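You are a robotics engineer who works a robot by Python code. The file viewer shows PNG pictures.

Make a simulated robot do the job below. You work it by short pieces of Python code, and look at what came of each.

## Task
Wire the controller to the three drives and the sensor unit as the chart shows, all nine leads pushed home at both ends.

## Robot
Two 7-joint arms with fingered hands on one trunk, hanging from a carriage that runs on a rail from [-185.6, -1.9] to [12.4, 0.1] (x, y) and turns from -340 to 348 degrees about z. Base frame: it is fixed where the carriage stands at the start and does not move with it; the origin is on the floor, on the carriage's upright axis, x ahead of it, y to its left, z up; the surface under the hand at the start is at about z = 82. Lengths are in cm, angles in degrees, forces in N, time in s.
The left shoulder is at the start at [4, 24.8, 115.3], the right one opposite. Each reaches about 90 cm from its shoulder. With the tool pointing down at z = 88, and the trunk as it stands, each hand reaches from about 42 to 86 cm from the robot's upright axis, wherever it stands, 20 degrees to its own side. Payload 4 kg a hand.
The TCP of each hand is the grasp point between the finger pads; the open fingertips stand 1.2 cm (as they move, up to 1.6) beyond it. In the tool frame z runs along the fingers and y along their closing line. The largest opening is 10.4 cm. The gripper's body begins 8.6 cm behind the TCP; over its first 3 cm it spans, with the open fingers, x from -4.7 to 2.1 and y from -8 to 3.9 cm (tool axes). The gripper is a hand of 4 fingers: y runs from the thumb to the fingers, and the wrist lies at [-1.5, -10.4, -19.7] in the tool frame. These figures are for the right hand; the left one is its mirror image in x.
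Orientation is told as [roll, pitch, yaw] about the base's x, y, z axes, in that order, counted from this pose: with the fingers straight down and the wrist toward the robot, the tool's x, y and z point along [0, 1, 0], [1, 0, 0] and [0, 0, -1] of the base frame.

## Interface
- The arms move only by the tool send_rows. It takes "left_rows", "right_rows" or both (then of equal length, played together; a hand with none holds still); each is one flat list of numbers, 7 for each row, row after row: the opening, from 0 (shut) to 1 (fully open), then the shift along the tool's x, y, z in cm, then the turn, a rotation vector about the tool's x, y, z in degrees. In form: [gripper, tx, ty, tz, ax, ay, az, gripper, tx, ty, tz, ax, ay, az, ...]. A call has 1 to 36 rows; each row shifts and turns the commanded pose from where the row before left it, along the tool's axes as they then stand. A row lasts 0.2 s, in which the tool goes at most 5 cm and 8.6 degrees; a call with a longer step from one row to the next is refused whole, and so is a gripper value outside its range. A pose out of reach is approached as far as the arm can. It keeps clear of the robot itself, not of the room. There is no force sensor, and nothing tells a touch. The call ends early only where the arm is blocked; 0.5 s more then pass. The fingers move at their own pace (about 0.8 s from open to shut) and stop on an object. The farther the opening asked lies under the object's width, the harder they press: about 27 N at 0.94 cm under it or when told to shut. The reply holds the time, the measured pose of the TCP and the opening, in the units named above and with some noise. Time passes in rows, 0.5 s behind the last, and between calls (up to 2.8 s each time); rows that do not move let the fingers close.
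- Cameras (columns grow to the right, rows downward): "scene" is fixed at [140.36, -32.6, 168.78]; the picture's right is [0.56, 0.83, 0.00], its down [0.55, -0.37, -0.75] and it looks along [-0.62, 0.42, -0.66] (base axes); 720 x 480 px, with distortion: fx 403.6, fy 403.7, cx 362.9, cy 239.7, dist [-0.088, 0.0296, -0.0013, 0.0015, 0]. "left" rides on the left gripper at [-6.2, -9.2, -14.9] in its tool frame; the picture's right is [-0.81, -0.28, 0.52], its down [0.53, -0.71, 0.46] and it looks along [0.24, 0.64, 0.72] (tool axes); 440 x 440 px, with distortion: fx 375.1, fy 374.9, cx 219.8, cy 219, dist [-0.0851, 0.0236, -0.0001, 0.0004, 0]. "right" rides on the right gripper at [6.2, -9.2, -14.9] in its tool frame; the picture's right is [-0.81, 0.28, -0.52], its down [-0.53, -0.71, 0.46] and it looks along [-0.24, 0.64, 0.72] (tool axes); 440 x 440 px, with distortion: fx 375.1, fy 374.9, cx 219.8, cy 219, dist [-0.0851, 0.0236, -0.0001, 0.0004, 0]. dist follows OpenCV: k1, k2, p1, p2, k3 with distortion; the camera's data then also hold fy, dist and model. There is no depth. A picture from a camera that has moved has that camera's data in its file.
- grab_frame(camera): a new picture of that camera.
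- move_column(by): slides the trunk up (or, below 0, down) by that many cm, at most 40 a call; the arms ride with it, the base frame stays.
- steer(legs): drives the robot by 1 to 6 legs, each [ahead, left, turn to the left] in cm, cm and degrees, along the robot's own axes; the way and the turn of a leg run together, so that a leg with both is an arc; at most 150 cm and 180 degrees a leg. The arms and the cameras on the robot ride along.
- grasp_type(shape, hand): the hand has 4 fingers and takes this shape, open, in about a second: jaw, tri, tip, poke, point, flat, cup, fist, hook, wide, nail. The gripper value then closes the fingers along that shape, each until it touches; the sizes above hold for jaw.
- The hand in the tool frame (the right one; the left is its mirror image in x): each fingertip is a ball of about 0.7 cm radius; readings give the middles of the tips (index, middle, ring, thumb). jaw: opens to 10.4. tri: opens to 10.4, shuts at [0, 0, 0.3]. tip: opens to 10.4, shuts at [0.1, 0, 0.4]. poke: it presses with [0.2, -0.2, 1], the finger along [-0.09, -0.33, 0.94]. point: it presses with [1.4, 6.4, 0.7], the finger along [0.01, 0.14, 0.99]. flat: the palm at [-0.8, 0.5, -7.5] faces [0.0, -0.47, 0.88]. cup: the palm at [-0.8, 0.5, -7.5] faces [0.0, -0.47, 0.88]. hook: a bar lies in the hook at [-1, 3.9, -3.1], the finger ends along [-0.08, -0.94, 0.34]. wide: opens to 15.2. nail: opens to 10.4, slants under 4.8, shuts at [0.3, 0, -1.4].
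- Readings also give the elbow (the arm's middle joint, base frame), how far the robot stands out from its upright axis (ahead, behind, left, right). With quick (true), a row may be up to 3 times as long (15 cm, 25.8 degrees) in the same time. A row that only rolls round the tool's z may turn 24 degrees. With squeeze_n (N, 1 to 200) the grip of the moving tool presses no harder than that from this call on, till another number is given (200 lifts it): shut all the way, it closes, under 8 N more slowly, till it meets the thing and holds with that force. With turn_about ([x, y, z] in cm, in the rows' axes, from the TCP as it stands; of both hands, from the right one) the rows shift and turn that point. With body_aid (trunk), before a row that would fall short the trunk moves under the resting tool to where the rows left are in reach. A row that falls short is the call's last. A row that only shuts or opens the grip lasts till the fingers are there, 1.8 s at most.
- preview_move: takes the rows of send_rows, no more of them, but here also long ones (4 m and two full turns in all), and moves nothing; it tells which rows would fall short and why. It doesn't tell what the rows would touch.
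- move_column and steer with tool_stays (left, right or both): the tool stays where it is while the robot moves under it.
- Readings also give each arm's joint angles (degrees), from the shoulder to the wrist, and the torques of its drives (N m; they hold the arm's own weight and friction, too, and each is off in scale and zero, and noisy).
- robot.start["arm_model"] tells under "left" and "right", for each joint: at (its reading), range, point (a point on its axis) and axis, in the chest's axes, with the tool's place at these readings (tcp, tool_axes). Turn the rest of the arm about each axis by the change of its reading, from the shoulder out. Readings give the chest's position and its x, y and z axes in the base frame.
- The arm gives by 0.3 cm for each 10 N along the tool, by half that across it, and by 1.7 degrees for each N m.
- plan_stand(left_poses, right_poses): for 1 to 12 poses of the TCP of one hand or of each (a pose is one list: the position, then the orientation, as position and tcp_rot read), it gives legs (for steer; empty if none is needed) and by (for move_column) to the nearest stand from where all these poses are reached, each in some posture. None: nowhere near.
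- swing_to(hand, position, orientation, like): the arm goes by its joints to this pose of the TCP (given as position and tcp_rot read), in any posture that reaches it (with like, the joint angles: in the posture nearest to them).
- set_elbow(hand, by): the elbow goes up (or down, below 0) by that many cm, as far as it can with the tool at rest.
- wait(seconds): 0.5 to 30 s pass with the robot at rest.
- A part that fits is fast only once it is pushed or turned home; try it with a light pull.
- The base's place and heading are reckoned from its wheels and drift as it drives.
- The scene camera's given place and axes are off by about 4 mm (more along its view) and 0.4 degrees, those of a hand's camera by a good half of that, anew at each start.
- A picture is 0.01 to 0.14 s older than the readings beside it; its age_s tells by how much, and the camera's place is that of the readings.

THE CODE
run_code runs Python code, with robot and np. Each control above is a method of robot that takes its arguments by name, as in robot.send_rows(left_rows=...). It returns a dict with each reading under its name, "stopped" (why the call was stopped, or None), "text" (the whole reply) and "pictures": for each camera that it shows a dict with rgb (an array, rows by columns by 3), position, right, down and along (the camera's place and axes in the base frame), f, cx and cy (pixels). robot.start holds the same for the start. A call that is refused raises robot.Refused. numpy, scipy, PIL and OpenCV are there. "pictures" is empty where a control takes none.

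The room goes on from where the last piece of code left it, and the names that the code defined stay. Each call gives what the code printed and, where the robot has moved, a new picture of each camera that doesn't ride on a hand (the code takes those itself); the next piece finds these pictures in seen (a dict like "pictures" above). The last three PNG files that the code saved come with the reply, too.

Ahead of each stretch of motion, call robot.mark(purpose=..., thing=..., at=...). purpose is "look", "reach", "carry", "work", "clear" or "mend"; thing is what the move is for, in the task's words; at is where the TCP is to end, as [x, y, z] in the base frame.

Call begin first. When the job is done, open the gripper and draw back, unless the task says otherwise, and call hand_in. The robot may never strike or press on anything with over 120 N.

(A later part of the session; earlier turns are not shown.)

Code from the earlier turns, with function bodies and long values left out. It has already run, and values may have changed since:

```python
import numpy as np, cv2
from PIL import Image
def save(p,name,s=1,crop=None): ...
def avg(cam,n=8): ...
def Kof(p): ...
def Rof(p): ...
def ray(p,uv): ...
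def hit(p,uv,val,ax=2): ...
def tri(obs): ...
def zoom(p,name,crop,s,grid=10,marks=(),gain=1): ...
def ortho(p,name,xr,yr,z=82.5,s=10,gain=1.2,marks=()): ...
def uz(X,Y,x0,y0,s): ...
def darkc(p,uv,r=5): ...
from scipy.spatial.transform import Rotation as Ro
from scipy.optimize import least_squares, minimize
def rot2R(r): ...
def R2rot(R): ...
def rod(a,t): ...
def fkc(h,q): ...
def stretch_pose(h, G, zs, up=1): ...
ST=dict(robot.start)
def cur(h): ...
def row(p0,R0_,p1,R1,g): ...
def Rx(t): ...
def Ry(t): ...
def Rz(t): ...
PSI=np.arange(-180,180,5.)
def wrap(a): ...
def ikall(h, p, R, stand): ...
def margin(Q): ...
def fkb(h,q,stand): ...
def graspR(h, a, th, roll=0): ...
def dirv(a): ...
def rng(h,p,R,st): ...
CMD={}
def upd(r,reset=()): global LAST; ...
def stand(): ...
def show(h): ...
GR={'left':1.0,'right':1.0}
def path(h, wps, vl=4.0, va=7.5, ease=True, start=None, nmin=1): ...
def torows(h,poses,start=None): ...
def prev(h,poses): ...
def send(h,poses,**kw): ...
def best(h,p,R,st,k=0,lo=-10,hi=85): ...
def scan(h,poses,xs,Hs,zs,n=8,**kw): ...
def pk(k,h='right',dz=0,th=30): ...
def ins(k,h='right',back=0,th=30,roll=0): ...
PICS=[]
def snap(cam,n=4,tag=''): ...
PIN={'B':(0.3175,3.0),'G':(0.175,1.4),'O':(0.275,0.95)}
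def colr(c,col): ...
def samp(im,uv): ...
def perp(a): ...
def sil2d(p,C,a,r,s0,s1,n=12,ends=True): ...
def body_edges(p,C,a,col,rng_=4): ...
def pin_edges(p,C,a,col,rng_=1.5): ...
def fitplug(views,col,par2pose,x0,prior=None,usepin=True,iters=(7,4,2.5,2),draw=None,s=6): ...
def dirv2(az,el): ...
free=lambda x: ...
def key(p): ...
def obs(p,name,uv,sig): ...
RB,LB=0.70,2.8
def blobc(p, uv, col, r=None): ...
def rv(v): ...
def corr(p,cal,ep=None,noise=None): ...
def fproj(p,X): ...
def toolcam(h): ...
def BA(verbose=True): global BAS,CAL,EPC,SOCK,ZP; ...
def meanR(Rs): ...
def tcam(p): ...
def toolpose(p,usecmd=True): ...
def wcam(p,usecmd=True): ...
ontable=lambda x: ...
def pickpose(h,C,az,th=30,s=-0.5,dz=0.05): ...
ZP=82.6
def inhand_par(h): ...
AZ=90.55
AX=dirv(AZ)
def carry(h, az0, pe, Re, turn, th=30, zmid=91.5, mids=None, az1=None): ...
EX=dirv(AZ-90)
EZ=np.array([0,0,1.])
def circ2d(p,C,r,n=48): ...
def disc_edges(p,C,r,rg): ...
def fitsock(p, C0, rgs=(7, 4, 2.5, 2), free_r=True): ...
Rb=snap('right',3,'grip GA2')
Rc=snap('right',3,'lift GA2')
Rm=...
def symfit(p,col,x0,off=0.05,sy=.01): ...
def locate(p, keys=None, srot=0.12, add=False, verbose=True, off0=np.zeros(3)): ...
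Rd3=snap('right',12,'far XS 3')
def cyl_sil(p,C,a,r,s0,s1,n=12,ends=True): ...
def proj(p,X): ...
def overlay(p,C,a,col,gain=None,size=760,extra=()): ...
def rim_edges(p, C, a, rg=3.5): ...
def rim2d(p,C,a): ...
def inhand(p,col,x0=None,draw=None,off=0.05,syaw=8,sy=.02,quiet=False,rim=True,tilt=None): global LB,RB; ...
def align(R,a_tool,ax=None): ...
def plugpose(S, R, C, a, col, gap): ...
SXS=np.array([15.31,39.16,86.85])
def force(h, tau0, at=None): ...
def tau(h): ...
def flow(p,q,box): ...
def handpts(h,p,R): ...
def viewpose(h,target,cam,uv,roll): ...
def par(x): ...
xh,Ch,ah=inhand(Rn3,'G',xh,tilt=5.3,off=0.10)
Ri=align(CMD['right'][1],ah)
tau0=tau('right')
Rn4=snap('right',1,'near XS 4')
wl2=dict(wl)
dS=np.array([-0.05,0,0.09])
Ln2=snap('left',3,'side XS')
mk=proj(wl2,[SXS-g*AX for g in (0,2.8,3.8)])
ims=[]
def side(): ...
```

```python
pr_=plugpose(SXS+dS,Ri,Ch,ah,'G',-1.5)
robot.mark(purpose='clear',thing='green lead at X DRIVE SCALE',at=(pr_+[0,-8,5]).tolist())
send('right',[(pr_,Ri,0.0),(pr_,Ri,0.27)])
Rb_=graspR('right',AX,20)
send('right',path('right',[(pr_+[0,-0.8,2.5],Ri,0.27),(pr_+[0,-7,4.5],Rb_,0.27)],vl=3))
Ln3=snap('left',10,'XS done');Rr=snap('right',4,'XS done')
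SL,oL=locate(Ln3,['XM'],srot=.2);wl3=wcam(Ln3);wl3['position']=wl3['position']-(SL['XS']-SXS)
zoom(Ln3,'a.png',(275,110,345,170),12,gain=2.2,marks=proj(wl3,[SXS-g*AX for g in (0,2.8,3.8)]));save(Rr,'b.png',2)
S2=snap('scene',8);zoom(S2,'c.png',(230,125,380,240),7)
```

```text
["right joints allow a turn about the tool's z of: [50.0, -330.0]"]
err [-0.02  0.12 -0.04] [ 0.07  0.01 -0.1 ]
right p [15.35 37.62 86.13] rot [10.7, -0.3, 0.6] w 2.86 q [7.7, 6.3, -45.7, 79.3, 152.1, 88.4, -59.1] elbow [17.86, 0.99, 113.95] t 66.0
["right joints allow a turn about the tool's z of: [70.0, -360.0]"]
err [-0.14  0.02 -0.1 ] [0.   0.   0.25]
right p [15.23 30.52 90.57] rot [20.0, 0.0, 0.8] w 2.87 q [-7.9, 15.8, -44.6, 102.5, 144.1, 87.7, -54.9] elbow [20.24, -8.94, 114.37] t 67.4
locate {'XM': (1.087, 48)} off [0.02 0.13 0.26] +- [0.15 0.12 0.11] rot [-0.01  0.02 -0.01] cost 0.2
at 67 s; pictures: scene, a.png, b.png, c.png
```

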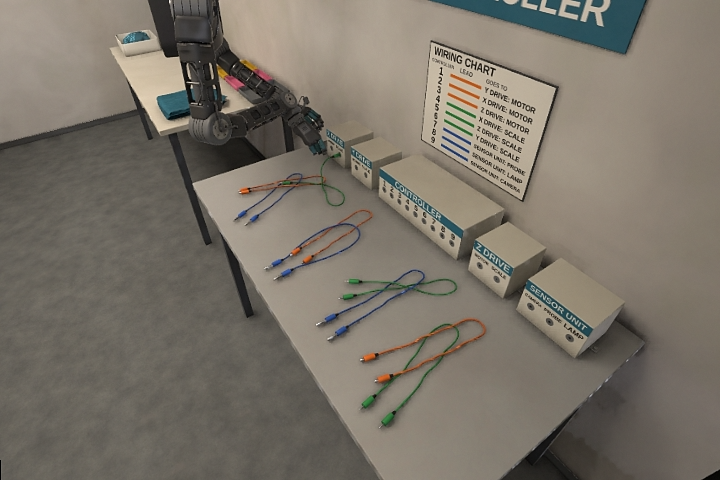

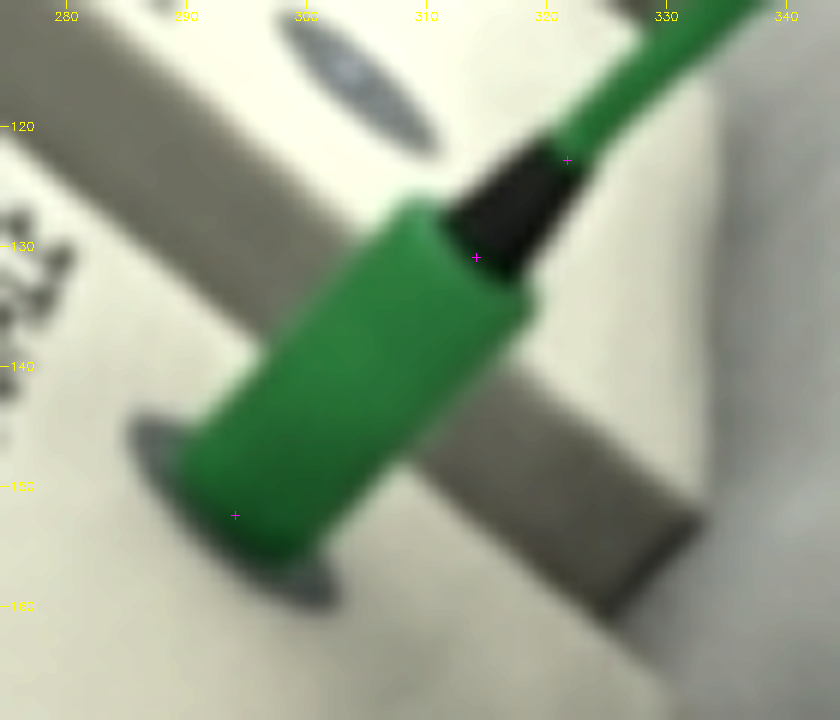

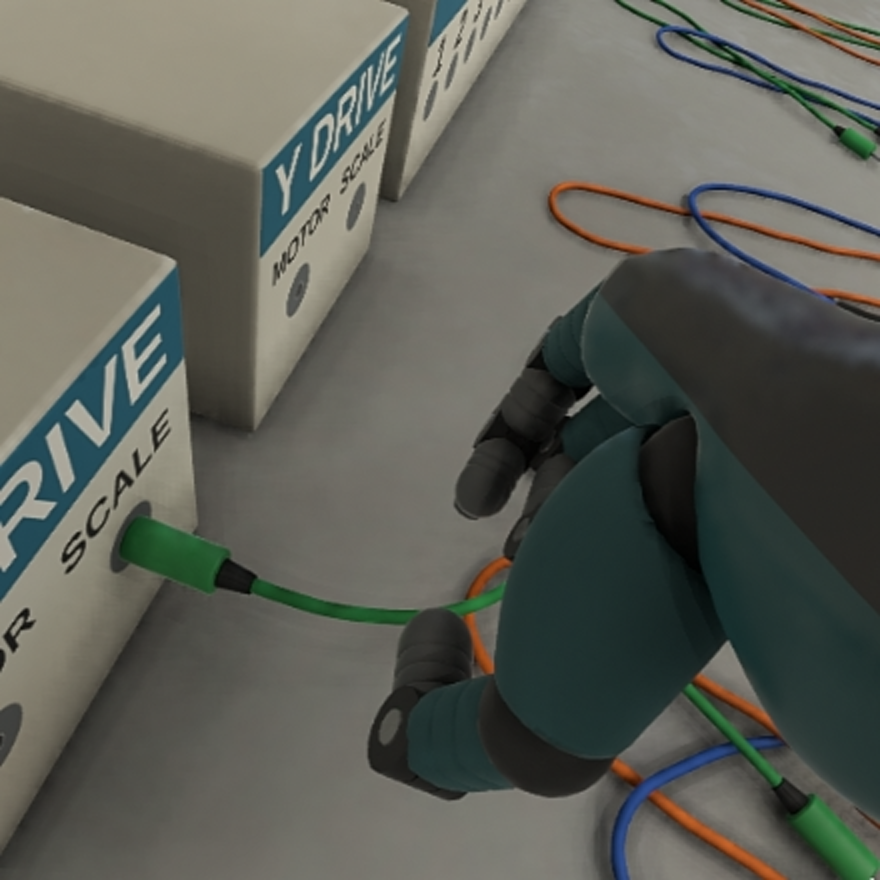

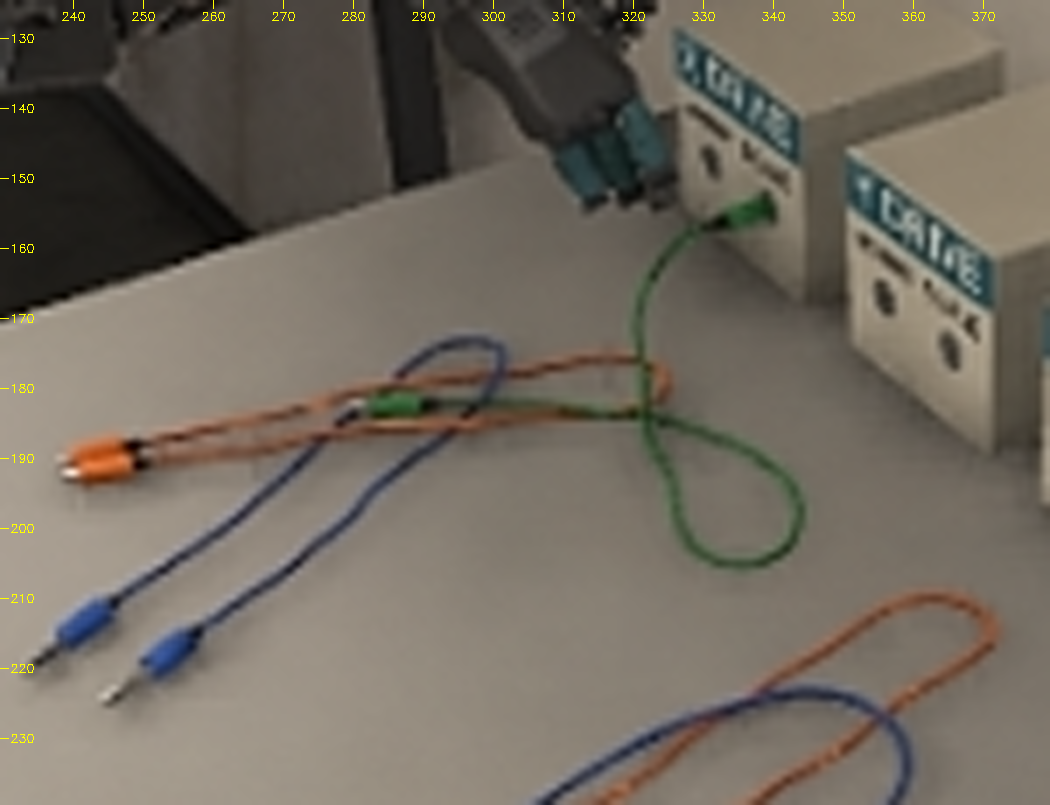

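```python
DONE={'XS'}
def seat(p,k,col,S_=None,draw=None,keys=None):
    if S_ is None: S_,o=locate(p,keys,verbose=False)
    w=wcam(p);S=S_[k]
    def par(x):
        a=dirv2(AZ+x[1],x[2]);return S+x[3]*EX+x[4]*EZ-x[0]*AX-a*LB/2,a
    x,C,a,info=fitplug([w],col,par,np.zeros(5),prior=lambda x:np.repeat(np.r_[x[1]/4,x[2]/4,x[3]/.05,x[4]/.05]*.06,9),usepin=False,draw=draw,iters=(9,5,2.5,2))
    print('seat',k,'gap %.2f'%x[0],x[1:],info);return x[0]
seat(Rr,'XS','G');seat(Ln3,'XS','G',SL)
def scam(p): return corr(p,CAL['scene'])
def ortho2(p,name,xr,yr,z=82.4,s=12,**k): return ortho(scam(p),name,xr,yr,z,s,**k)
Image.fromarray(np.hstack([ortho2(S2,None,(0,45),(-12,42),s=14),ortho(wcam(Rr),None,(5,25),(8,35),z=82.4,s=28,gain=1.6)[:756]])).save('a.png')
print(hit(scam(S2),blobc(S2,np.array([286,182.3]),'G'),ZP))
```

```text
seat XS gap -0.09 [ 4.47  9.53 -0.03 -0.05] n 44 mad 0.42 mean -0.14
seat XS gap -0.15 [15.16  2.59 -0.01  0.03] n 44 mad 0.44 mean -0.11
[15.73 14.83 82.56]
at 67 s; pictures: a.png
```

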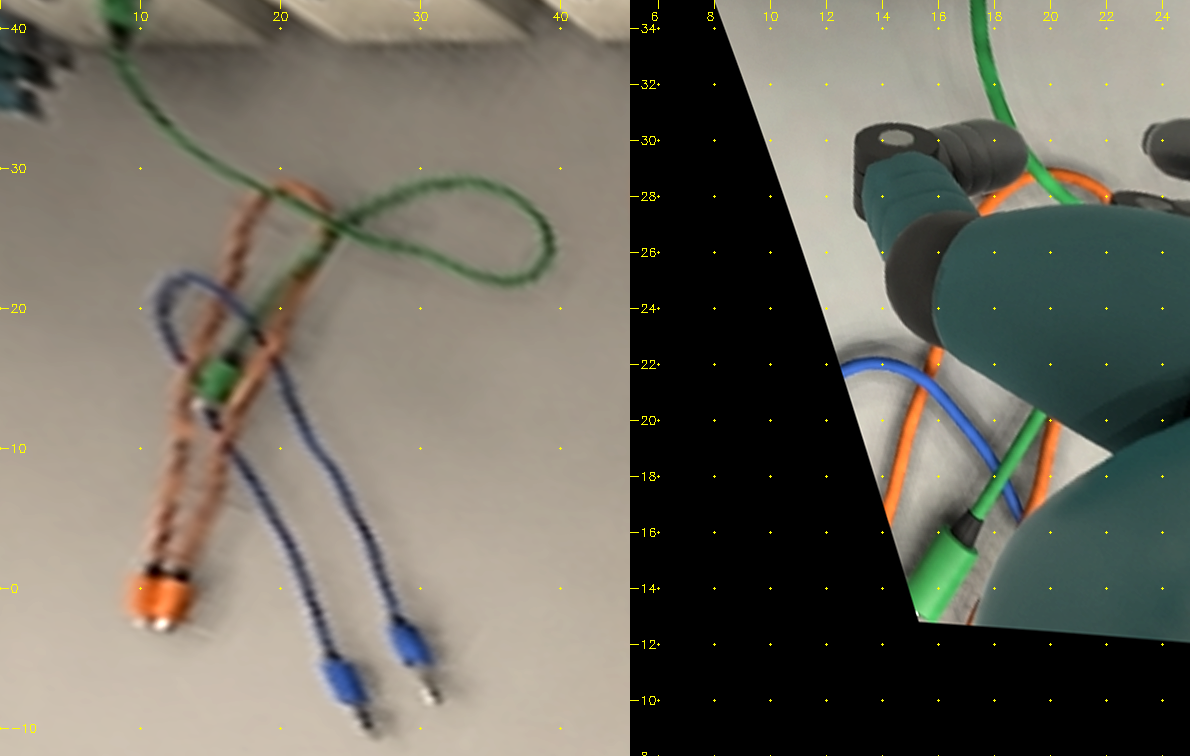

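```python
TH=22
def hover(h,C,az,turn,az0=None,g=0.25,up=4.5,zmid=92,th=None,check=True):
    th=TH if th is None else th
    pp,Rg=pickpose(h,[C[0],C[1],ZP],az,th=th,s=-0.5,dz=0);pe=pp+[0,0,up]
    w=carry(h,AZ if az0 is None else az0,pe,Rg,turn,th=th,az1=az,zmid=zmid);w=[(p,R,g) for p,R,_ in w]
    ps=path(h,w)
    if check and not prev(h,ps): return False
    return send(h,ps)
robot.mark(purpose='reach',thing='green lead, other plug',at=[16,14.5,81.3])
if hover('right',[16,14.6],-120,+1):
    P=snap('right',3,'over GA1');w=wcam(P)
    x,C,a,info=fitplug([w],'G',ontable,[16,14.6,-120],iters=(14,7,3,2));print(x,info)
    Image.fromarray(np.hstack([cv2.resize(P['rgb'],(700,700)),ortho(w,None,(9,23),(7,21),z=82.4,s=50,gain=1.3,marks=[C,C+2.8*a])])).save('a.png')
```

```text
preview: 21 every row is in reach
["right joints allow a turn about the tool's z of: [40.0, -150.0]"]
err [-0.01  0.09 -0.13] [-0.12  0.19  0.3 ]
right p [16.02 14.87 85.55] rot [22.2, -0.1, 150.3] w 2.68 q [55.3, 53.1, -122.5, 94.8, 135.3, -23.4, -81.9] elbow [43.52, 3.05, 132.5] t 72.0
[  15.74   14.73 -121.8 ] n 25 mad 0.16 mean -0.04
at 72 s; pictures: scene, a.png
```

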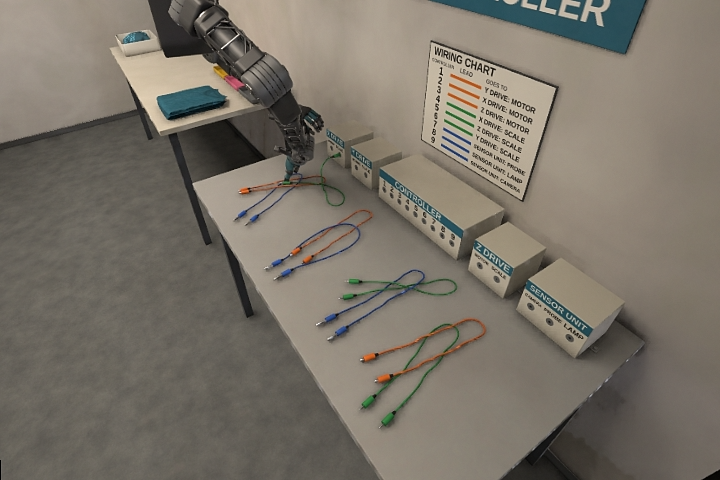

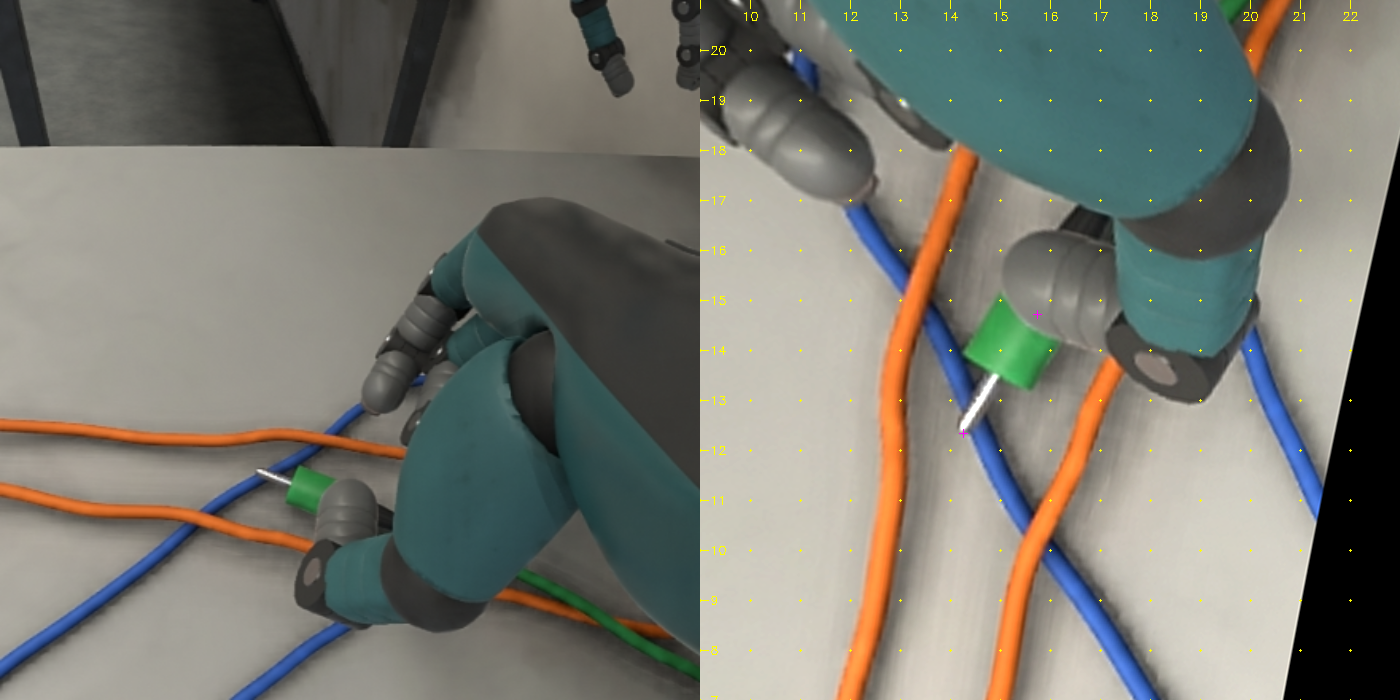

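```python
def grasp(h,C,az,col,g=0.25,side=0,dz=0.0,s=-0.5,th=None,lift=3,sq=7,name='a.png',thing=''):
    th=TH if th is None else th
    pp,Rg=pickpose(h,np.array(C)+side*dirv(az+90),az,th=th,s=s,dz=dz)
    send(h,path(h,[(pp+[0,0,1.6],Rg,g),(pp,Rg,g)],vl=1.6));t0=np.array(ST[h+'_fingertips'])[[0,3]].ravel();print('down',t0,tau(h))
    send(h,[(pp,Rg,0.0)],squeeze_n=sq)
    robot.mark(purpose='carry',thing=thing,at=(pp+[0,0,lift]).tolist())
    send(h,path(h,[(pp+[0,0,lift],Rg,0)],vl=1.0))
    P=snap(h,1,'lift');r=inhand(P,col,quiet=False)
    Image.fromarray(np.hstack([cv2.resize(P['rgb'],(532,532)),cv2.resize(overlay(tcam(P),r[1],r[2],col),(760,532))])).save(name)
    return r
_send=send
def send(h,poses,**kw):
    nch=int(np.ceil(len(poses)/36));m=int(np.ceil(len(poses)/nch))
    for i in range(0,len(poses),m):
        ch=poses[i:i+m]
        r=upd(robot.send_rows(**{h+'_rows':torows(h,ch)},**kw))
        CMD[h]=(np.array(ch[-1][0]),ch[-1][1]);GR[h]=ch[-1][2]
        p,R=cur(h);e=p-CMD[h][0];ea=Ro.from_matrix(R@CMD[h][1].T).as_rotvec(degrees=True)
        extra=[l for l in r['text'].split('\n') if not any(l.startswith(k) for k in('time','left_','right_','trunk travel','robot x','stands out','chest')) and 'allow a turn' not in l]
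        if extra: print(extra)
        if r.get('stopped') or np.linalg.norm(e)>1.8 or np.linalg.norm(ea)>5:
            print('OFF',e,ea);CMD[h]=cur(h);show(h);return False
    print(h[0],'p',p,'err',e,'w',ST[h+'_gripper_width'],'q',np.round(ST[h+'_joint angles']).astype(int).tolist(),'t',ST['time']);return True
robot.mark(purpose='reach',thing='green lead, other plug',at=[16,15,81.3])
xh,Ch,ah=grasp('right',C,x[2],'G',g=0.2,side=-0.12,dz=-0.03,thing='green lead, other plug')
```

```text
r p [15.45 15.12 81.64] err [-0.22  0.15  0.49] w 2.1 q [46, 49, -116, 86, 138, -24, -87] t 73.2
down [ 0.34  1.53 -1.49  0.25 -1.79 -1.51] [ 7.53  5.05  2.69  0.47 -0.2   0.48 -0.19]
r p [15.44 15.33 81.48] err [-0.23  0.36  0.33] w 1.55 q [46, 49, -115, 86, 138, -24, -87] t 74.0
r p [15.72 14.96 84.15] err [ 0.05 -0.01  0.  ] w 0.99 q [51, 52, -119, 92, 135, -23, -81] t 75.5
inhand [ 0.58 -0.1  -0.95 17.57 -8.59 -0.4   1.63] face 3.7 sd 1.5 n 54 rim False mad 0.21 tip [ 3.22 -0.52 -0.11] | tips [ 0.42  1.09 -1.36  0.31 -1.33 -1.43] sep 2.42
at 76 s; pictures: scene, a.png
```

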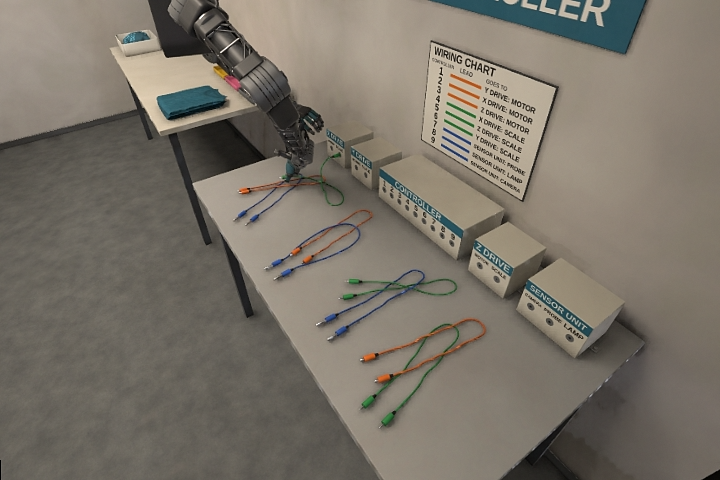

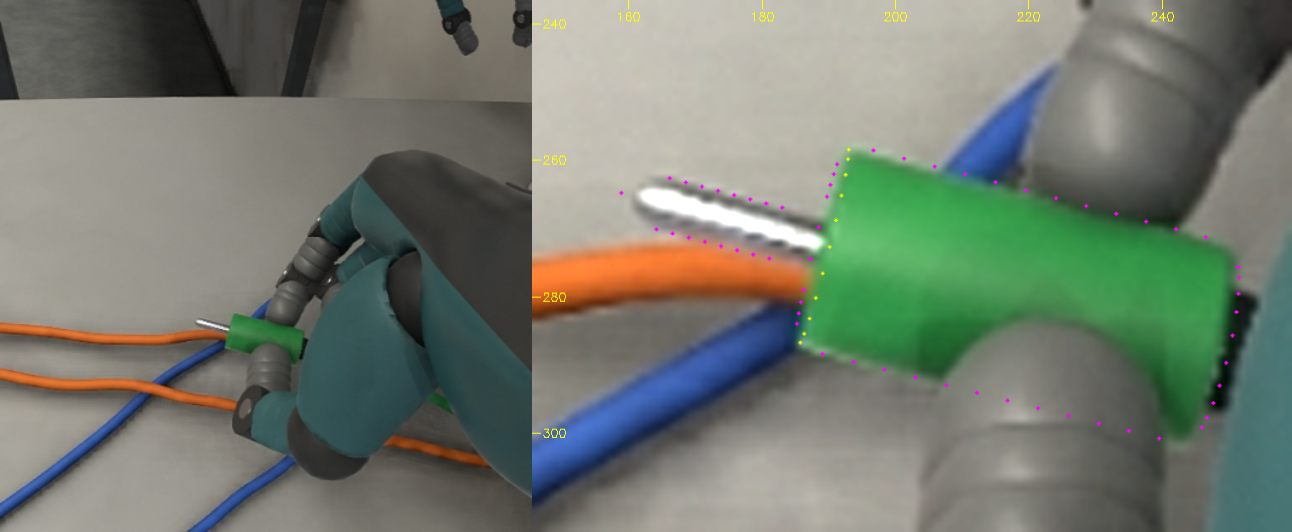

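```python
def tip_edge(p,C,a,col,rg=4):
    g=p['rgb'].astype(float);T=C+a*(LB/2+PIN[col][1]);uv=proj(p,T);n=proj(p,T+.1*a)-uv;n/=np.linalg.norm(n);ts=np.arange(-rg,rg+.01,.1);m=np.array([-n[1],n[0]])
    prof=np.mean([samp(g,uv+np.arange(-rg-1,rg+4.01,.1)[:,None]*n+k*m).mean(1) for k in(-.7,0,.7)],0);bg=np.median(prof[-20:]);d=np.abs(prof-bg);sd=prof[-20:].std()
    if sd>2.5 or d.max()<14: return None
    th=max(7,4*sd);j=np.where(d>th)[0].max();seg=d[max(0,j-18):j+1];th2=max(th,.5*seg.max()) if seg.max()<45 else 22
    j=np.where(d>=min(th2,d.max()-1e-6))[0].max();t=-rg-1+.1*j
    return (uv+t*n,n) if abs(t)<rg else None
def _inhand(p,col,x0,off,syaw,sy,rim,tilt):
    h=p['cam'];t=p['tips'][[0,3]];sx=1 if h=='right' else -1;q=tcam(p);pp_=inhand_par(h);rp,Lp=PIN[col]
    x=np.r_[np.array(x0,float)[:5],0,0];cam=q['position']
    def app(x):
        C,a=pp_(x);return cam+(C-cam)*(1+x[6]/100),a
    def face(x):
        C,a=pp_(x);v=cam-(C+a*LB/2);return np.degrees(np.arcsin(v@a/np.linalg.norm(v)))
    for it,rg in enumerate((9,5,3,2.5,2)):
        C,a=app(x);E,nr=body_edges(q,C,a,col,rg);pe=pin_edges(q,C,a,col) if it>2 else None;te=tip_edge(q,C,a,col) if it>2 else None
        re=rim_edges(q,C,a) if rim and it>2 and face(x)>2.5 else None
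        if re is not None and np.isfinite(re[0][:,0]).sum()<6: re=None
        def data(x):
            C,a=app(x);o=[((E-sil2d(q,C,a,RB,-LB/2,LB/2)[0])*nr).sum(1)-x[5]]
            if pe is not None: o.append(.5*((pe[0]-sil2d(q,C,a,rp,LB/2+.25,LB/2+Lp-1.3*rp,8,False)[0])*pe[1]).sum(1))
            if re is not None: o.append((re[0]-rim2d(q,C,a))@re[1])
            if te is not None: o.append(np.repeat(.6*(te[0]-proj(q,C+a*(LB/2+Lp)))@te[1],2))
            return np.concatenate(o)
        fs=max(.3,rg/3 if it<3 else .6 if it==3 else 0)
        def res(x):
            d=np.nan_to_num(data(x));d=np.sign(d)*fs*np.sqrt(np.log1p((d/fs)**2))/.25
            tl=(face(x)-tilt[0])/(tilt[1] if it>2 else .2) 
            return np.r_[d,(x[1]+sx*(t[:,0].mean()-x[0])*np.tan(np.radians(x[4]))-t[:,1].mean()-off)/sy,x[4]/syaw,x[5]/.3,(x[6]-.7)/1.5,tl]
        r=least_squares(res,x);x=r.x
    d=data(x);d=d[np.isfinite(d)];sd=np.sqrt(np.diag(np.linalg.pinv(r.jac.T@r.jac)))
    return dict(x=x,cost=2*r.cost/max(len(d)-7,1),n=len(d),face=face(x),sd=sd[3],rim=re is not None,tip=te is not None,app=app(x),mad=np.median(np.abs(d)) if len(d) else -1)
OFF=0.15
def inhand(p,col,x0=None,draw=None,off=None,syaw=8,sy=.02,quiet=False,rim=True,tilt=None):
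    global IH
    h=p['cam'];t=p['tips'][[0,3]];sx=1 if h=='right' else -1;off=OFF if off is None else off
    if x0 is None: x0=[t[:,0].mean()+sx*.35,t[:,1].mean()+.1,t[:,2].mean()+.5,TH-3,0]
    rs=[_inhand(p,col,x0,off,syaw,sy,rim,tl) for tl in ([(-9,30),(2,30),(11,30)] if tilt is None else [(tilt,.2)])]
    nmax=max(r['n'] for r in rs);rs.sort(key=lambda r:r['cost']+.02*(nmax-r['n']));r=IH=rs[0];x=r['x'];C,a=inhand_par(h)(x)
    d=np.cross(np.r_[t[:,0].mean(),0,t[:,2].mean()]-C*[1,0,1],a*[1,0,1])[1]*-sx
    if not quiet: print('inhand',x,'face %.1f sd %.1f n %d rim %d tip %d mad %.2f'%tuple(r[k] for k in('face','sd','n','rim','tip','mad')),'alts',[(round(r['face'],1),round(r['cost'],2)) for r in rs],'pin',C+a*(LB/2+PIN[col][1]),'sep %.2f d %.2f'%(t[0,1]-t[1,1],d))
    if draw: Image.fromarray(overlay(tcam(p),*r['app'],col)).save(draw)
    return x,C,a
print('truth about 20,0');inhand(Rb,'G');inhand(Rc,'G');inhand(Rm,'G');inhand(Rd3,'G');print('truth pin 3.25 -0.03 -0.08');inhand(Rn4,'G')
P=PICS[-1];xh,Ch,ah=inhand(P,'G',draw='a.png')
```

```text
truth about 20,0
inhand [ 0.59  0.02 -0.95 20.78  0.32 -0.28 -1.  ] face -3.7 sd 0.9 n 55 rim 0 tip 1 mad 0.10 alts [(np.float64(-3.7), np.float64(0.7)), (np.float64(3.3), np.float64(0.71)), (np.float64(3.3), np.float64(0.82))] pin [3.21 0.03 0.05] sep 2.92 d 0.33
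inhand [ 0.62 -0.05 -0.96 14.67 -2.95 -0.2   1.18] face 3.1 sd 0.8 n 55 rim 0 tip 1 mad 0.11 alts [(np.float64(3.1), np.float64(0.54)), (np.float64(-3.0), np.float64(0.54)), (np.float64(3.4), np.float64(0.68))] pin [ 3.33 -0.2  -0.25] sep 2.58 d 0.41
inhand [ 0.63 -0.1  -0.94 14.72 -2.14 -0.15  1.36] face 2.6 sd 0.4 n 62 rim 1 tip 1 mad 0.12 alts [(np.float64(2.6), np.float64(0.76)), (np.float64(2.5), np.float64(0.77)), (np.float64(-3.2), np.float64(0.86))] pin [ 3.34 -0.21 -0.23] sep 2.47 d 0.41
inhand [ 0.68 -0.11 -0.83  7.07 -4.53 -0.41  0.14] face 10.2 sd 0.4 n 61 rim 1 tip 1 mad 0.14 alts [(np.float64(10.2), np.float64(1.11)), (np.float64(10.1), np.float64(1.09)), (np.float64(-5.5), np.float64(1.63))] pin [ 3.45 -0.33 -0.49] sep 2.44 d 0.46
truth pin 3.25 -0.03 -0.08
inhand [ 0.46 -0.04 -0.61 12.12  1.1  -0.22  1.53] face 3.4 sd 0.4 n 54 rim 1 tip 0 mad 0.13 alts [(np.float64(3.4), np.float64(1.07)), (np.float64(2.1), np.float64(1.25)), (np.float64(2.3), np.float64(1.23))] pin [ 3.19  0.02 -0.02] sep 2.38 d 0.76
inhand [ 0.46  0.02 -0.77 27.11 -2.3  -0.28 -0.54] face -7.5 sd 1.1 n 55 rim 0 tip 1 mad 0.19 alts [(np.float64(-7.5), np.float64(1.3)), (np.float64(10.1), np.float64(1.55)), (np.float64(10.0), np.float64(1.58))] pin [ 2.95 -0.09  0.51] sep 2.42 d 0.52
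at 76 s; pictures: a.png
```

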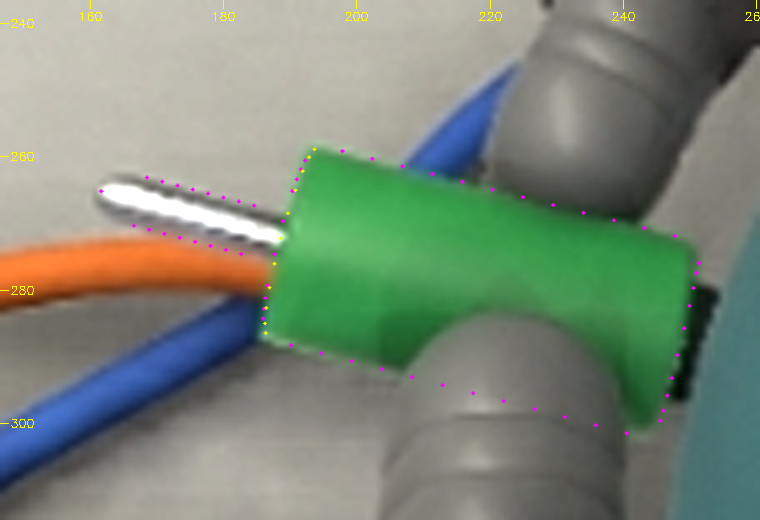

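```python
def prepose(h,k,gap,col,th=None,roll=0):
    th=TH if th is None else th;sx=1 if h=='right' else -1;R=graspR(h,AX,th,roll);a=np.array([sx*np.cos(np.radians(th)),0,np.sin(np.radians(th))])
    return plugpose(SOCK[k]+[0,-.1,.1],R,np.array([sx*.55,0,-.85]),a,col,gap),R
pe,Re=prepose('right','C4',5,'G',20)
for turn,zm,mid in ((1,100,(0,-6)),(1,92,(0,-4)),(-1,100,(0,-4))):
    ps=path('right',carry('right',-122,pe,Re,turn,th=22,zmid=zm,mids=mid));print(turn,zm);prev('right',ps)
```

```text
1 100
preview: 30 right hand would fall short: row 24, 25, 26, 27, 28, 29 (row 24: joint 3, 7 at its end (1 is at the shoulder); short by 1.1 cm and 4.0 degrees; another posture of the arm reaches the last pose; with body_aid the robot looks for a place from which the rows are in reach)
1 92
preview: 30 right hand would fall short: row 25, 26, 27, 28, 29 (row 25: joint 3, 7 at its end (1 is at the shoulder); short by 1.6 cm and 7.0 degrees; another posture of the arm reaches the last pose; with body_aid the robot looks for a place from which the rows are in reach)
-1 100
preview: 21 every row is in reach
at 76 s; pictures: scene
```

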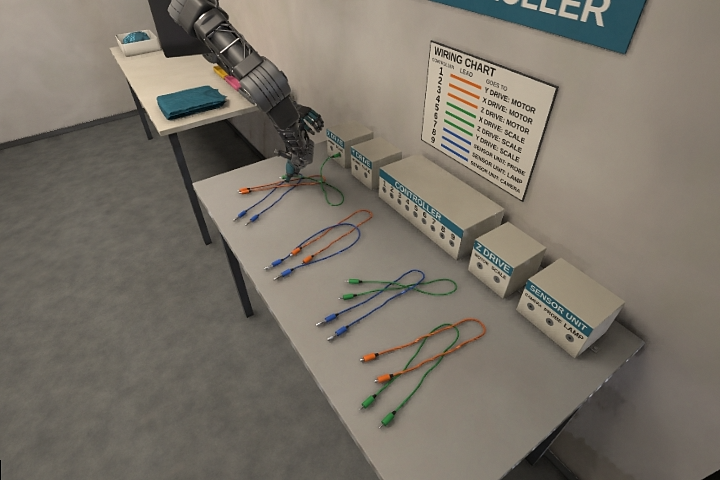

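```python
def route(h,pts,th=None):
    th=TH if th is None else th
    return [(np.array(p,float),graspR(h,dirv(az),th),None) for p,az in pts]
cands={'early':[((20,9,92),-80),((24,6,96),-30),((30,8,98),20),((40,14,97),60),((52,22,91),85)],
 'early2':[((20,14,92),-80),((22,14,96),-30),((26,14,98),20),((34,16,97),65),((50,22,91),88)],
 'late':[((26,10,92),-105),((38,10,96),-70),((48,12,97),-25),((54,17,95),20),((57,23,91),60)],
 'mid':[((22,4,92),-85),((30,0,94),-40),((40,2,94),5),((48,10,93),45),((55,20,90),75)]}
for k,c in cands.items():
    ps=path('right',route('right',c)+[(pe,Re,None)]);print(k,end=' ');prev('right',ps)
```

```text
early preview: 33 right hand would fall short: row 27, 28, 29, 30, 31, 32 (row 27: joint 3, 7 at its end (1 is at the shoulder); short by 0.9 cm and 2.0 degrees; another posture of the arm reaches the last pose; with body_aid the robot looks for a place from which the rows are in reach)
early2 preview: 34 right hand would fall short: row 28, 29, 30, 31, 33 (row 28: joint 3, 7 at its end (1 is at the shoulder); short by 1.0 cm and 1.0 degrees; another posture of the arm reaches the last pose; with body_aid the robot looks for a place from which the rows are in reach)
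late preview: 31 right hand would fall short: row 26, 27, 28, 29, 30 (row 26: joint 3, 7 at its end (1 is at the shoulder); short by 0.9 cm and 4.0 degrees; another posture of the arm reaches the last pose; with body_aid the robot looks for a place from which the rows are in reach)
mid preview: 31 right hand would fall short: row 27, 28, 29, 30 (row 27: joint 3, 7 at its end (1 is at the shoulder); short by 2.3 cm and 5.0 degrees; another posture of the arm reaches the last pose; with body_aid the robot looks for a place from which the rows are in reach)
at 76 s; pictures: scene
```

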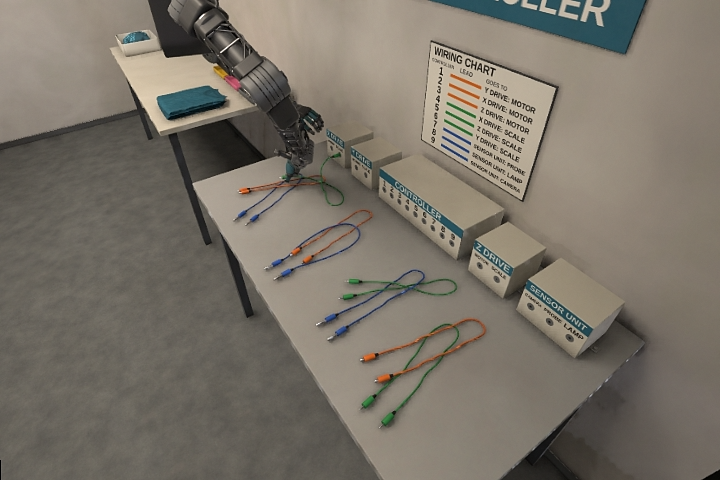

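```python
for p,az in [((30,8,96),-30),((40,14,96),20),((48,18,94),55),((55,24,90),90),((58,36,86),90)]:
    Q,E=ikall('right',np.array(p,float),graspR('right',dirv(az),22),stand());print(p,az)
    for psi in (60,90,120,150):
        i=np.argmin(abs(PSI-psi));print('  ',psi,np.round(Q[0,i]).astype(int).tolist(),np.round(Q[2,i,:3]).astype(int).tolist(),end='')
    print()
```

```text
(30, 8, 96) -30
   60 [-3, 49, -35, 111, 55, -117, -121] [177, 131, 145]   90 [37, 63, -84, 111, 76, -95, -110] [-143, 117, 96]   120 [82, 53, -139, 111, 94, -72, -108] [-98, 127, 41]   150 [98, 30, -166, 111, 116, -49, -116] [-82, 150, 14]
(40, 14, 96) 20
   60 [-5, 49, -33, 111, 17, -115, -177] [175, 131, 147]   90 [35, 64, -82, 111, 43, -103, -155] [-145, 116, 98]   120 [82, 54, -139, 111, 62, -84, -140] [-98, 126, 41]   150 [98, 31, -166, 111, 78, -62, -132] [-82, 149, 14]
(48, 18, 94) 55
   60 [-17, 49, -18, 107, -2, -87, 146] [163, 131, 162]   90 [14, 69, -62, 107, 16, -84, 169] [-166, 111, 118]   120 [78, 64, -138, 107, 31, -75, -169] [-102, 116, 42]   150 [96, 41, -170, 107, 42, -61, -149] [-84, 139, 10]
(55, 24, 90) 90
   60 [-15, 47, -11, 89, -1, -48, 111] [165, 133, 169]   90 [5, 66, -49, 89, 3, -47, 139] [-175, 114, 131]   120 [63, 68, -124, 89, 6, -46, 167] [-117, 112, 56]   150 [88, 50, -166, 89, 7, -43, -164] [-92, 130, 14]
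(58, 36, 86) 90
   60 [19, 40, -37, 57, 2, -41, 113] [-161, 140, 143]   90 [37, 48, -75, 57, 13, -39, 134] [-143, 132, 105]   120 [58, 46, -118, 57, 22, -35, 156] [-122, 134, 62]   150 [72, 36, -153, 57, 29, -29, 179] [-108, 144, 27]
at 76 s; pictures: none, as the robot has not moved
```

```python
ps=path('right',route('right',[((20,13,95),-150),((32,13,103),-190),((46,17,101),-230),((56,25,91),-262)])+[(pe,Re,None)])
def look(h,k,col,x0=None,name='a.png',n=1,keys=None,tilt=None):
    P=snap(h,n,'before '+k);r=inhand(P,col,x0,tilt=tilt);L=locate(P,keys,add=True,off0=OFFS)
    w=wcam(P);im=cv2.resize(P['rgb'],(532,532));im=np.clip(im*(150/np.percentile(im,70)),0,255).astype(np.uint8)
    if L:
        for g in (0,1,2,3,4,5,6,7,8): cv2.circle(im,tuple(np.round(proj(w,L[0][k]-g*AX)*532/440).astype(int)),1,(255,0,255),-1)
        print(k,L[0][k])
    Image.fromarray(np.hstack([im,cv2.resize(overlay(tcam(P),*IH['app'],col),(760,532))])).save(name)
    return r,(L[0][k] if L else None)
OFFS=np.zeros(3)
if prev('right',ps):
    robot.mark(purpose='carry',thing='green lead to controller socket 4',at=pe.tolist())
    send('right',ps,squeeze_n=11)
    (xh,Ch,ah),Sk=look('right','C4','G')
```

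```text
preview: 22 every row is in reach
r p [58.35 31.58 85.72] err [-0.07  0.01 -0.14] w 0.77 q [8, 12, 21, 64, -14, -39, 65] t 83.0
inhand [ 0.49  0.08 -0.71  8.94  2.21 -0.66 -0.22] face 5.5 sd 0.5 n 48 rim 1 tip 1 mad 0.17 alts [(np.float64(5.5), np.float64(1.52)), (np.float64(3.1), np.float64(1.86)), (np.float64(3.4), np.float64(1.88))] pin [ 3.25  0.18 -0.27] sep 2.26 d 0.72
locate {'C3': (1.12, 29), 'C4': (1.121, 48), 'C5': (1.122, 48), 'C6': (1.114, 48), 'C7': (1.113, 48), 'C8': (1.107, 48), 'C9': (1.104, 48)} off [ 0.04 -0.11  0.16] +- [0.02 0.04 0.05] rot [ 0.   -0.04 -0.05] cost 3.5
C4 [58.37 39.59 86.9 ]
at 83 s; pictures: scene, a.png
```

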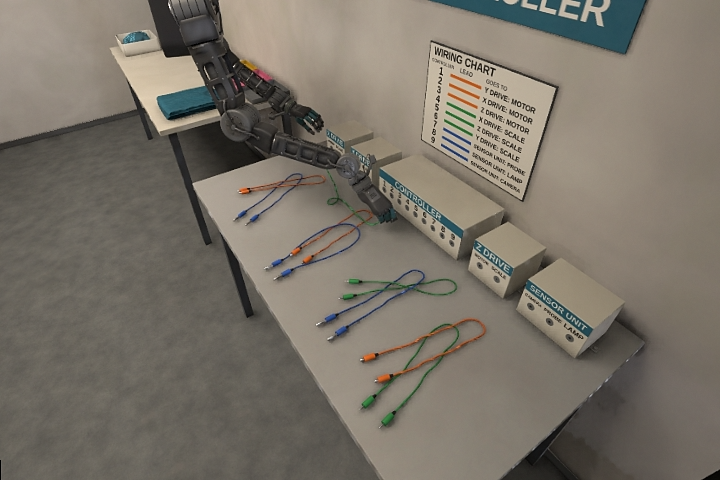

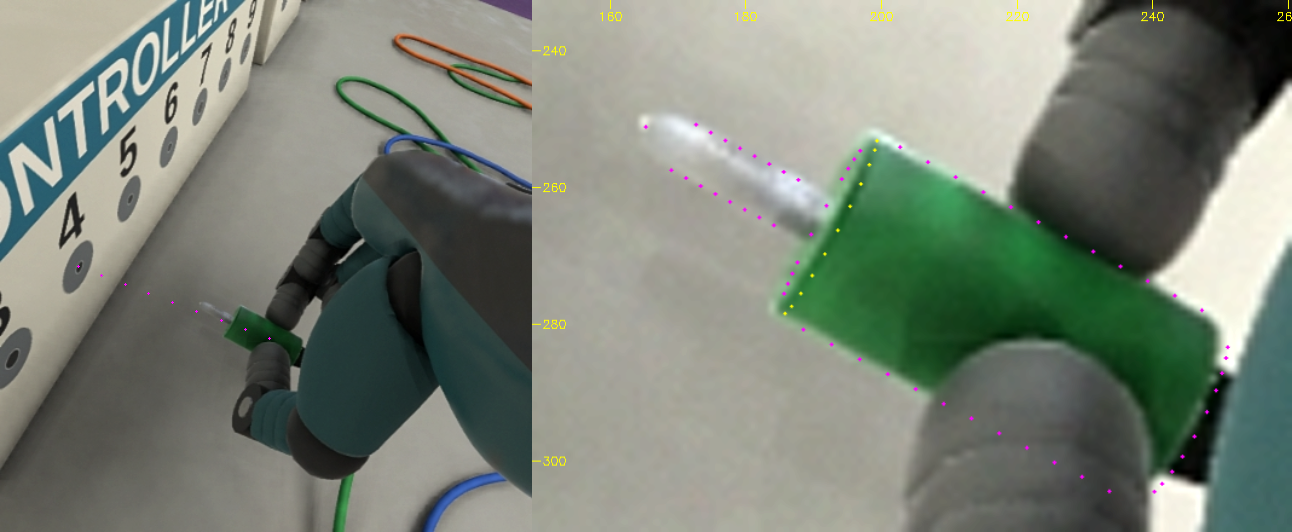

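```python
P=PICS[-1];xh,Ch,ah=inhand(P,'G',xh,tilt=4)
def approach(h,S,col,Ch,ah,gap=0.8,R0_=None,vl=2.2):
    Ri=align(CMD[h][1] if R0_ is None else R0_,ah);pi=plugpose(S,Ri,Ch,ah,col,gap)
    ps=path(h,[(pi-1.0*AX,Ri,0),(pi,Ri,0)],vl=vl,va=6)
    send(h,ps);return Ri
Ri=approach('right',Sk,'G',Ch,ah,0.7);tau0=tau('right')
P=snap('right',2,'near C4');xh2,Ch2,ah2=inhand(P,'G',xh)
Ln4=snap('left',10,'side C4');wl4=wcam(Ln4);wl4['position']=wl4['position']-(SL['XS']-SXS);c=proj(wl4,Sk).round().astype(int)
a=zoom(Ln4,None,(c[0]-20,c[1]-30,c[0]+30,c[1]+15),12,gain=2.2,marks=proj(wl4,[Sk-g*AX for g in (0,.7,2.1,4.9)]))
b=overlay(tcam(P),*IH['app'],'G');Image.fromarray(np.hstack([a,cv2.resize(b,(770,a.shape[0]))])).save('a.png')
S2=snap('scene',6);zoom(S2,'b.png',(300,130,420,240),6)
```

```text
inhand [ 0.48  0.08 -0.7  10.02  3.19 -0.45  0.43] face 4.1 sd 0.2 n 48 rim 1 tip 1 mad 0.22 alts [(np.float64(4.1), np.float64(1.58))] pin [ 3.23  0.24 -0.22] sep 2.26 d 0.72
r p [58.3  35.72 85.96] err [-0.05 -0.02 -0.17] w 0.81 q [20, 13, 16, 52, -21, -45, 64] t 84.8
inhand [ 0.47  0.   -0.79 10.34  2.63 -0.67 -1.45] face 4.2 sd 0.4 n 50 rim 1 tip 1 mad 0.21 alts [(np.float64(4.2), np.float64(1.42)), (np.float64(0.0), np.float64(1.43)), (np.float64(0.1), np.float64(1.61))] pin [ 3.22  0.13 -0.28] sep 2.40 d 0.65
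at 85 s; pictures: scene, a.png, b.png
```

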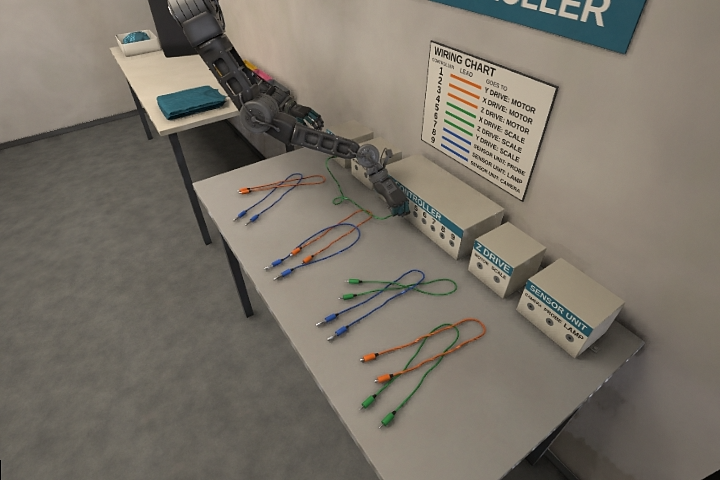

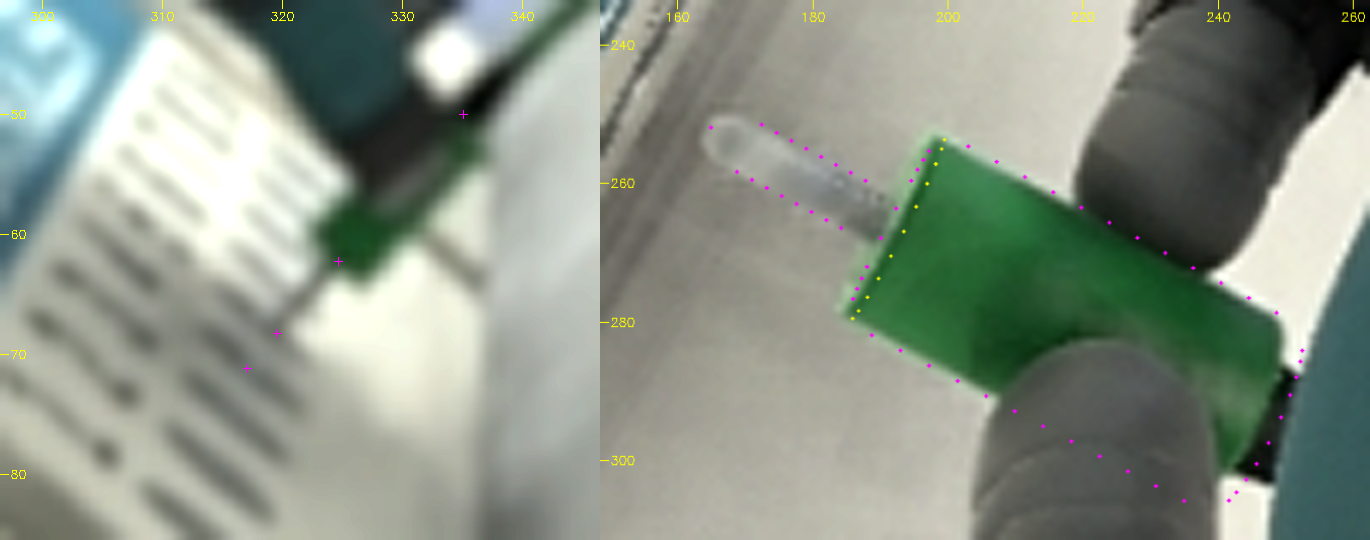

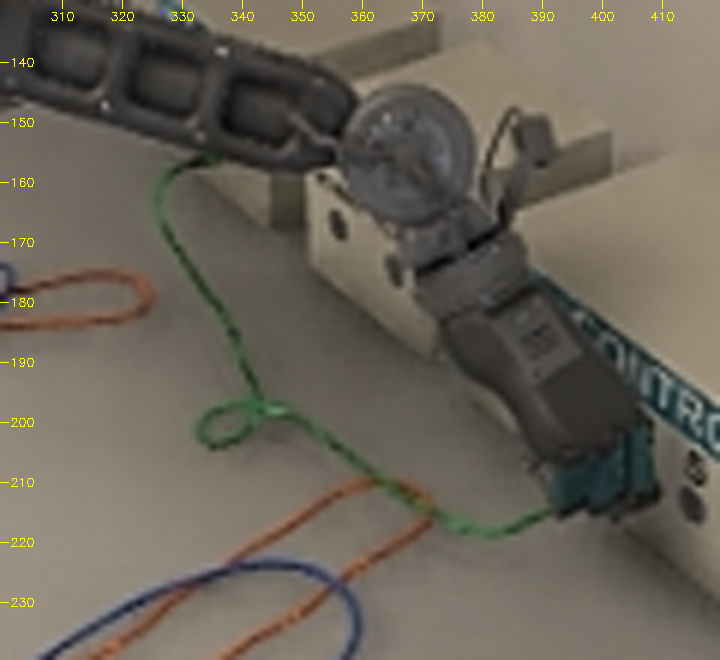

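```python
def rearpos(P,C,a,col):
    q=tcam(P);im=q['rgb'].astype(float);v=q['position']-C;w=v-(v@a)*a;w/=np.linalg.norm(w);u=np.cross(a,w);ss=np.arange(0.6,-1.0,-.02);out=[]
    for t in np.radians([-50,-40,-30,-20,20,30,40,50]):
        k=colr(samp(im,proj(q,C+(-LB/2+ss)[:,None]*a+.66*(np.cos(t)*w+np.sin(t)*u))),col)*1.0;c=samp(im,proj(q,C+(-LB/2+ss)[:,None]*a+.66*(np.cos(t)*w+np.sin(t)*u)));k=k*(c.sum(1)+40)
        top=np.percentile(k[:12],50)
        if top<8: continue
        j=np.where(k<.5*top)[0];j=j[j>5]
        if len(j): out.append(ss[j[0]])
    return np.median(out) if len(out)>=2 else np.nan
def measpos(P): return toolpose(P,False)[0]
def feed(h,S,col,Ch,ah,Ri,gaps,sq=None,pic=None):
    send(h,[(plugpose(S,Ri,Ch,ah,col,g),Ri,0) for g in gaps],**({'squeeze_n':sq} if sq else {}));F=force(h,tau0)
    P=snap(h,1,'feed');lag=(measpos(P)-CMD[h][0]-E0)@AX;sh=rearpos(P,Ch,ah,col)-RP0
    print('cmd depth %.2f lag %.2f shift %.2f -> depth %.2f of %.2f'%(-gaps[-1],lag,sh,-gaps[-1]+lag+np.nan_to_num(sh),PIN[col][1]))
    if pic: zoom(P,pic,(150,220,290,330) if h=='right' else (150,220,290,330),4,gain=1.6)
    return -gaps[-1]+lag+np.nan_to_num(sh),F@AX
def force(h,tau0,at=None):
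    q=np.array(ST[h+'_joint angles']);st=stand();p,R,P,A=fkc(h,q);Rb=Rz(st[2]);p=p+(R@at if at is not None else 0)
    J=np.cross(A,(p-P)/100)@Rb.T;w=1/np.array([.9,.9,.7,.6,.2,.2,.15]);d=np.array(ST[h+'_joint torques'])-tau0
    F=-np.linalg.lstsq(np.r_[J*w[:,None],np.eye(3)/15],np.r_[d*w,0,0,0],rcond=None)[0];print('force',np.round(F,1),end=' ');return F
E0=np.array([0,0,-.1]);RP0=rearpos(P,Ch,ah,'G');print(RP0)
robot.mark(purpose='work',thing='green lead into controller socket 4',at=plugpose(Sk,Ri,Ch,ah,'G',-1.4).tolist())
d,F=feed('right',Sk+[0.0,0,-0.02],'G',Ch,ah,Ri,(0.35,0.05,-0.25,-0.6),pic='a.png')
```

```text
0.019999999999999463
r p [58.46 36.85 85.81] err [ 0.13 -0.19 -0.3 ] w 0.81 q [22, 13, 15, 49, -23, -44, 65] t 86.2
force [ 0.9 -2.5 -1.1] cmd depth 0.60 lag -0.17 shift -0.14 -> depth 0.29 of 1.40
at 86 s; pictures: scene, a.png
```

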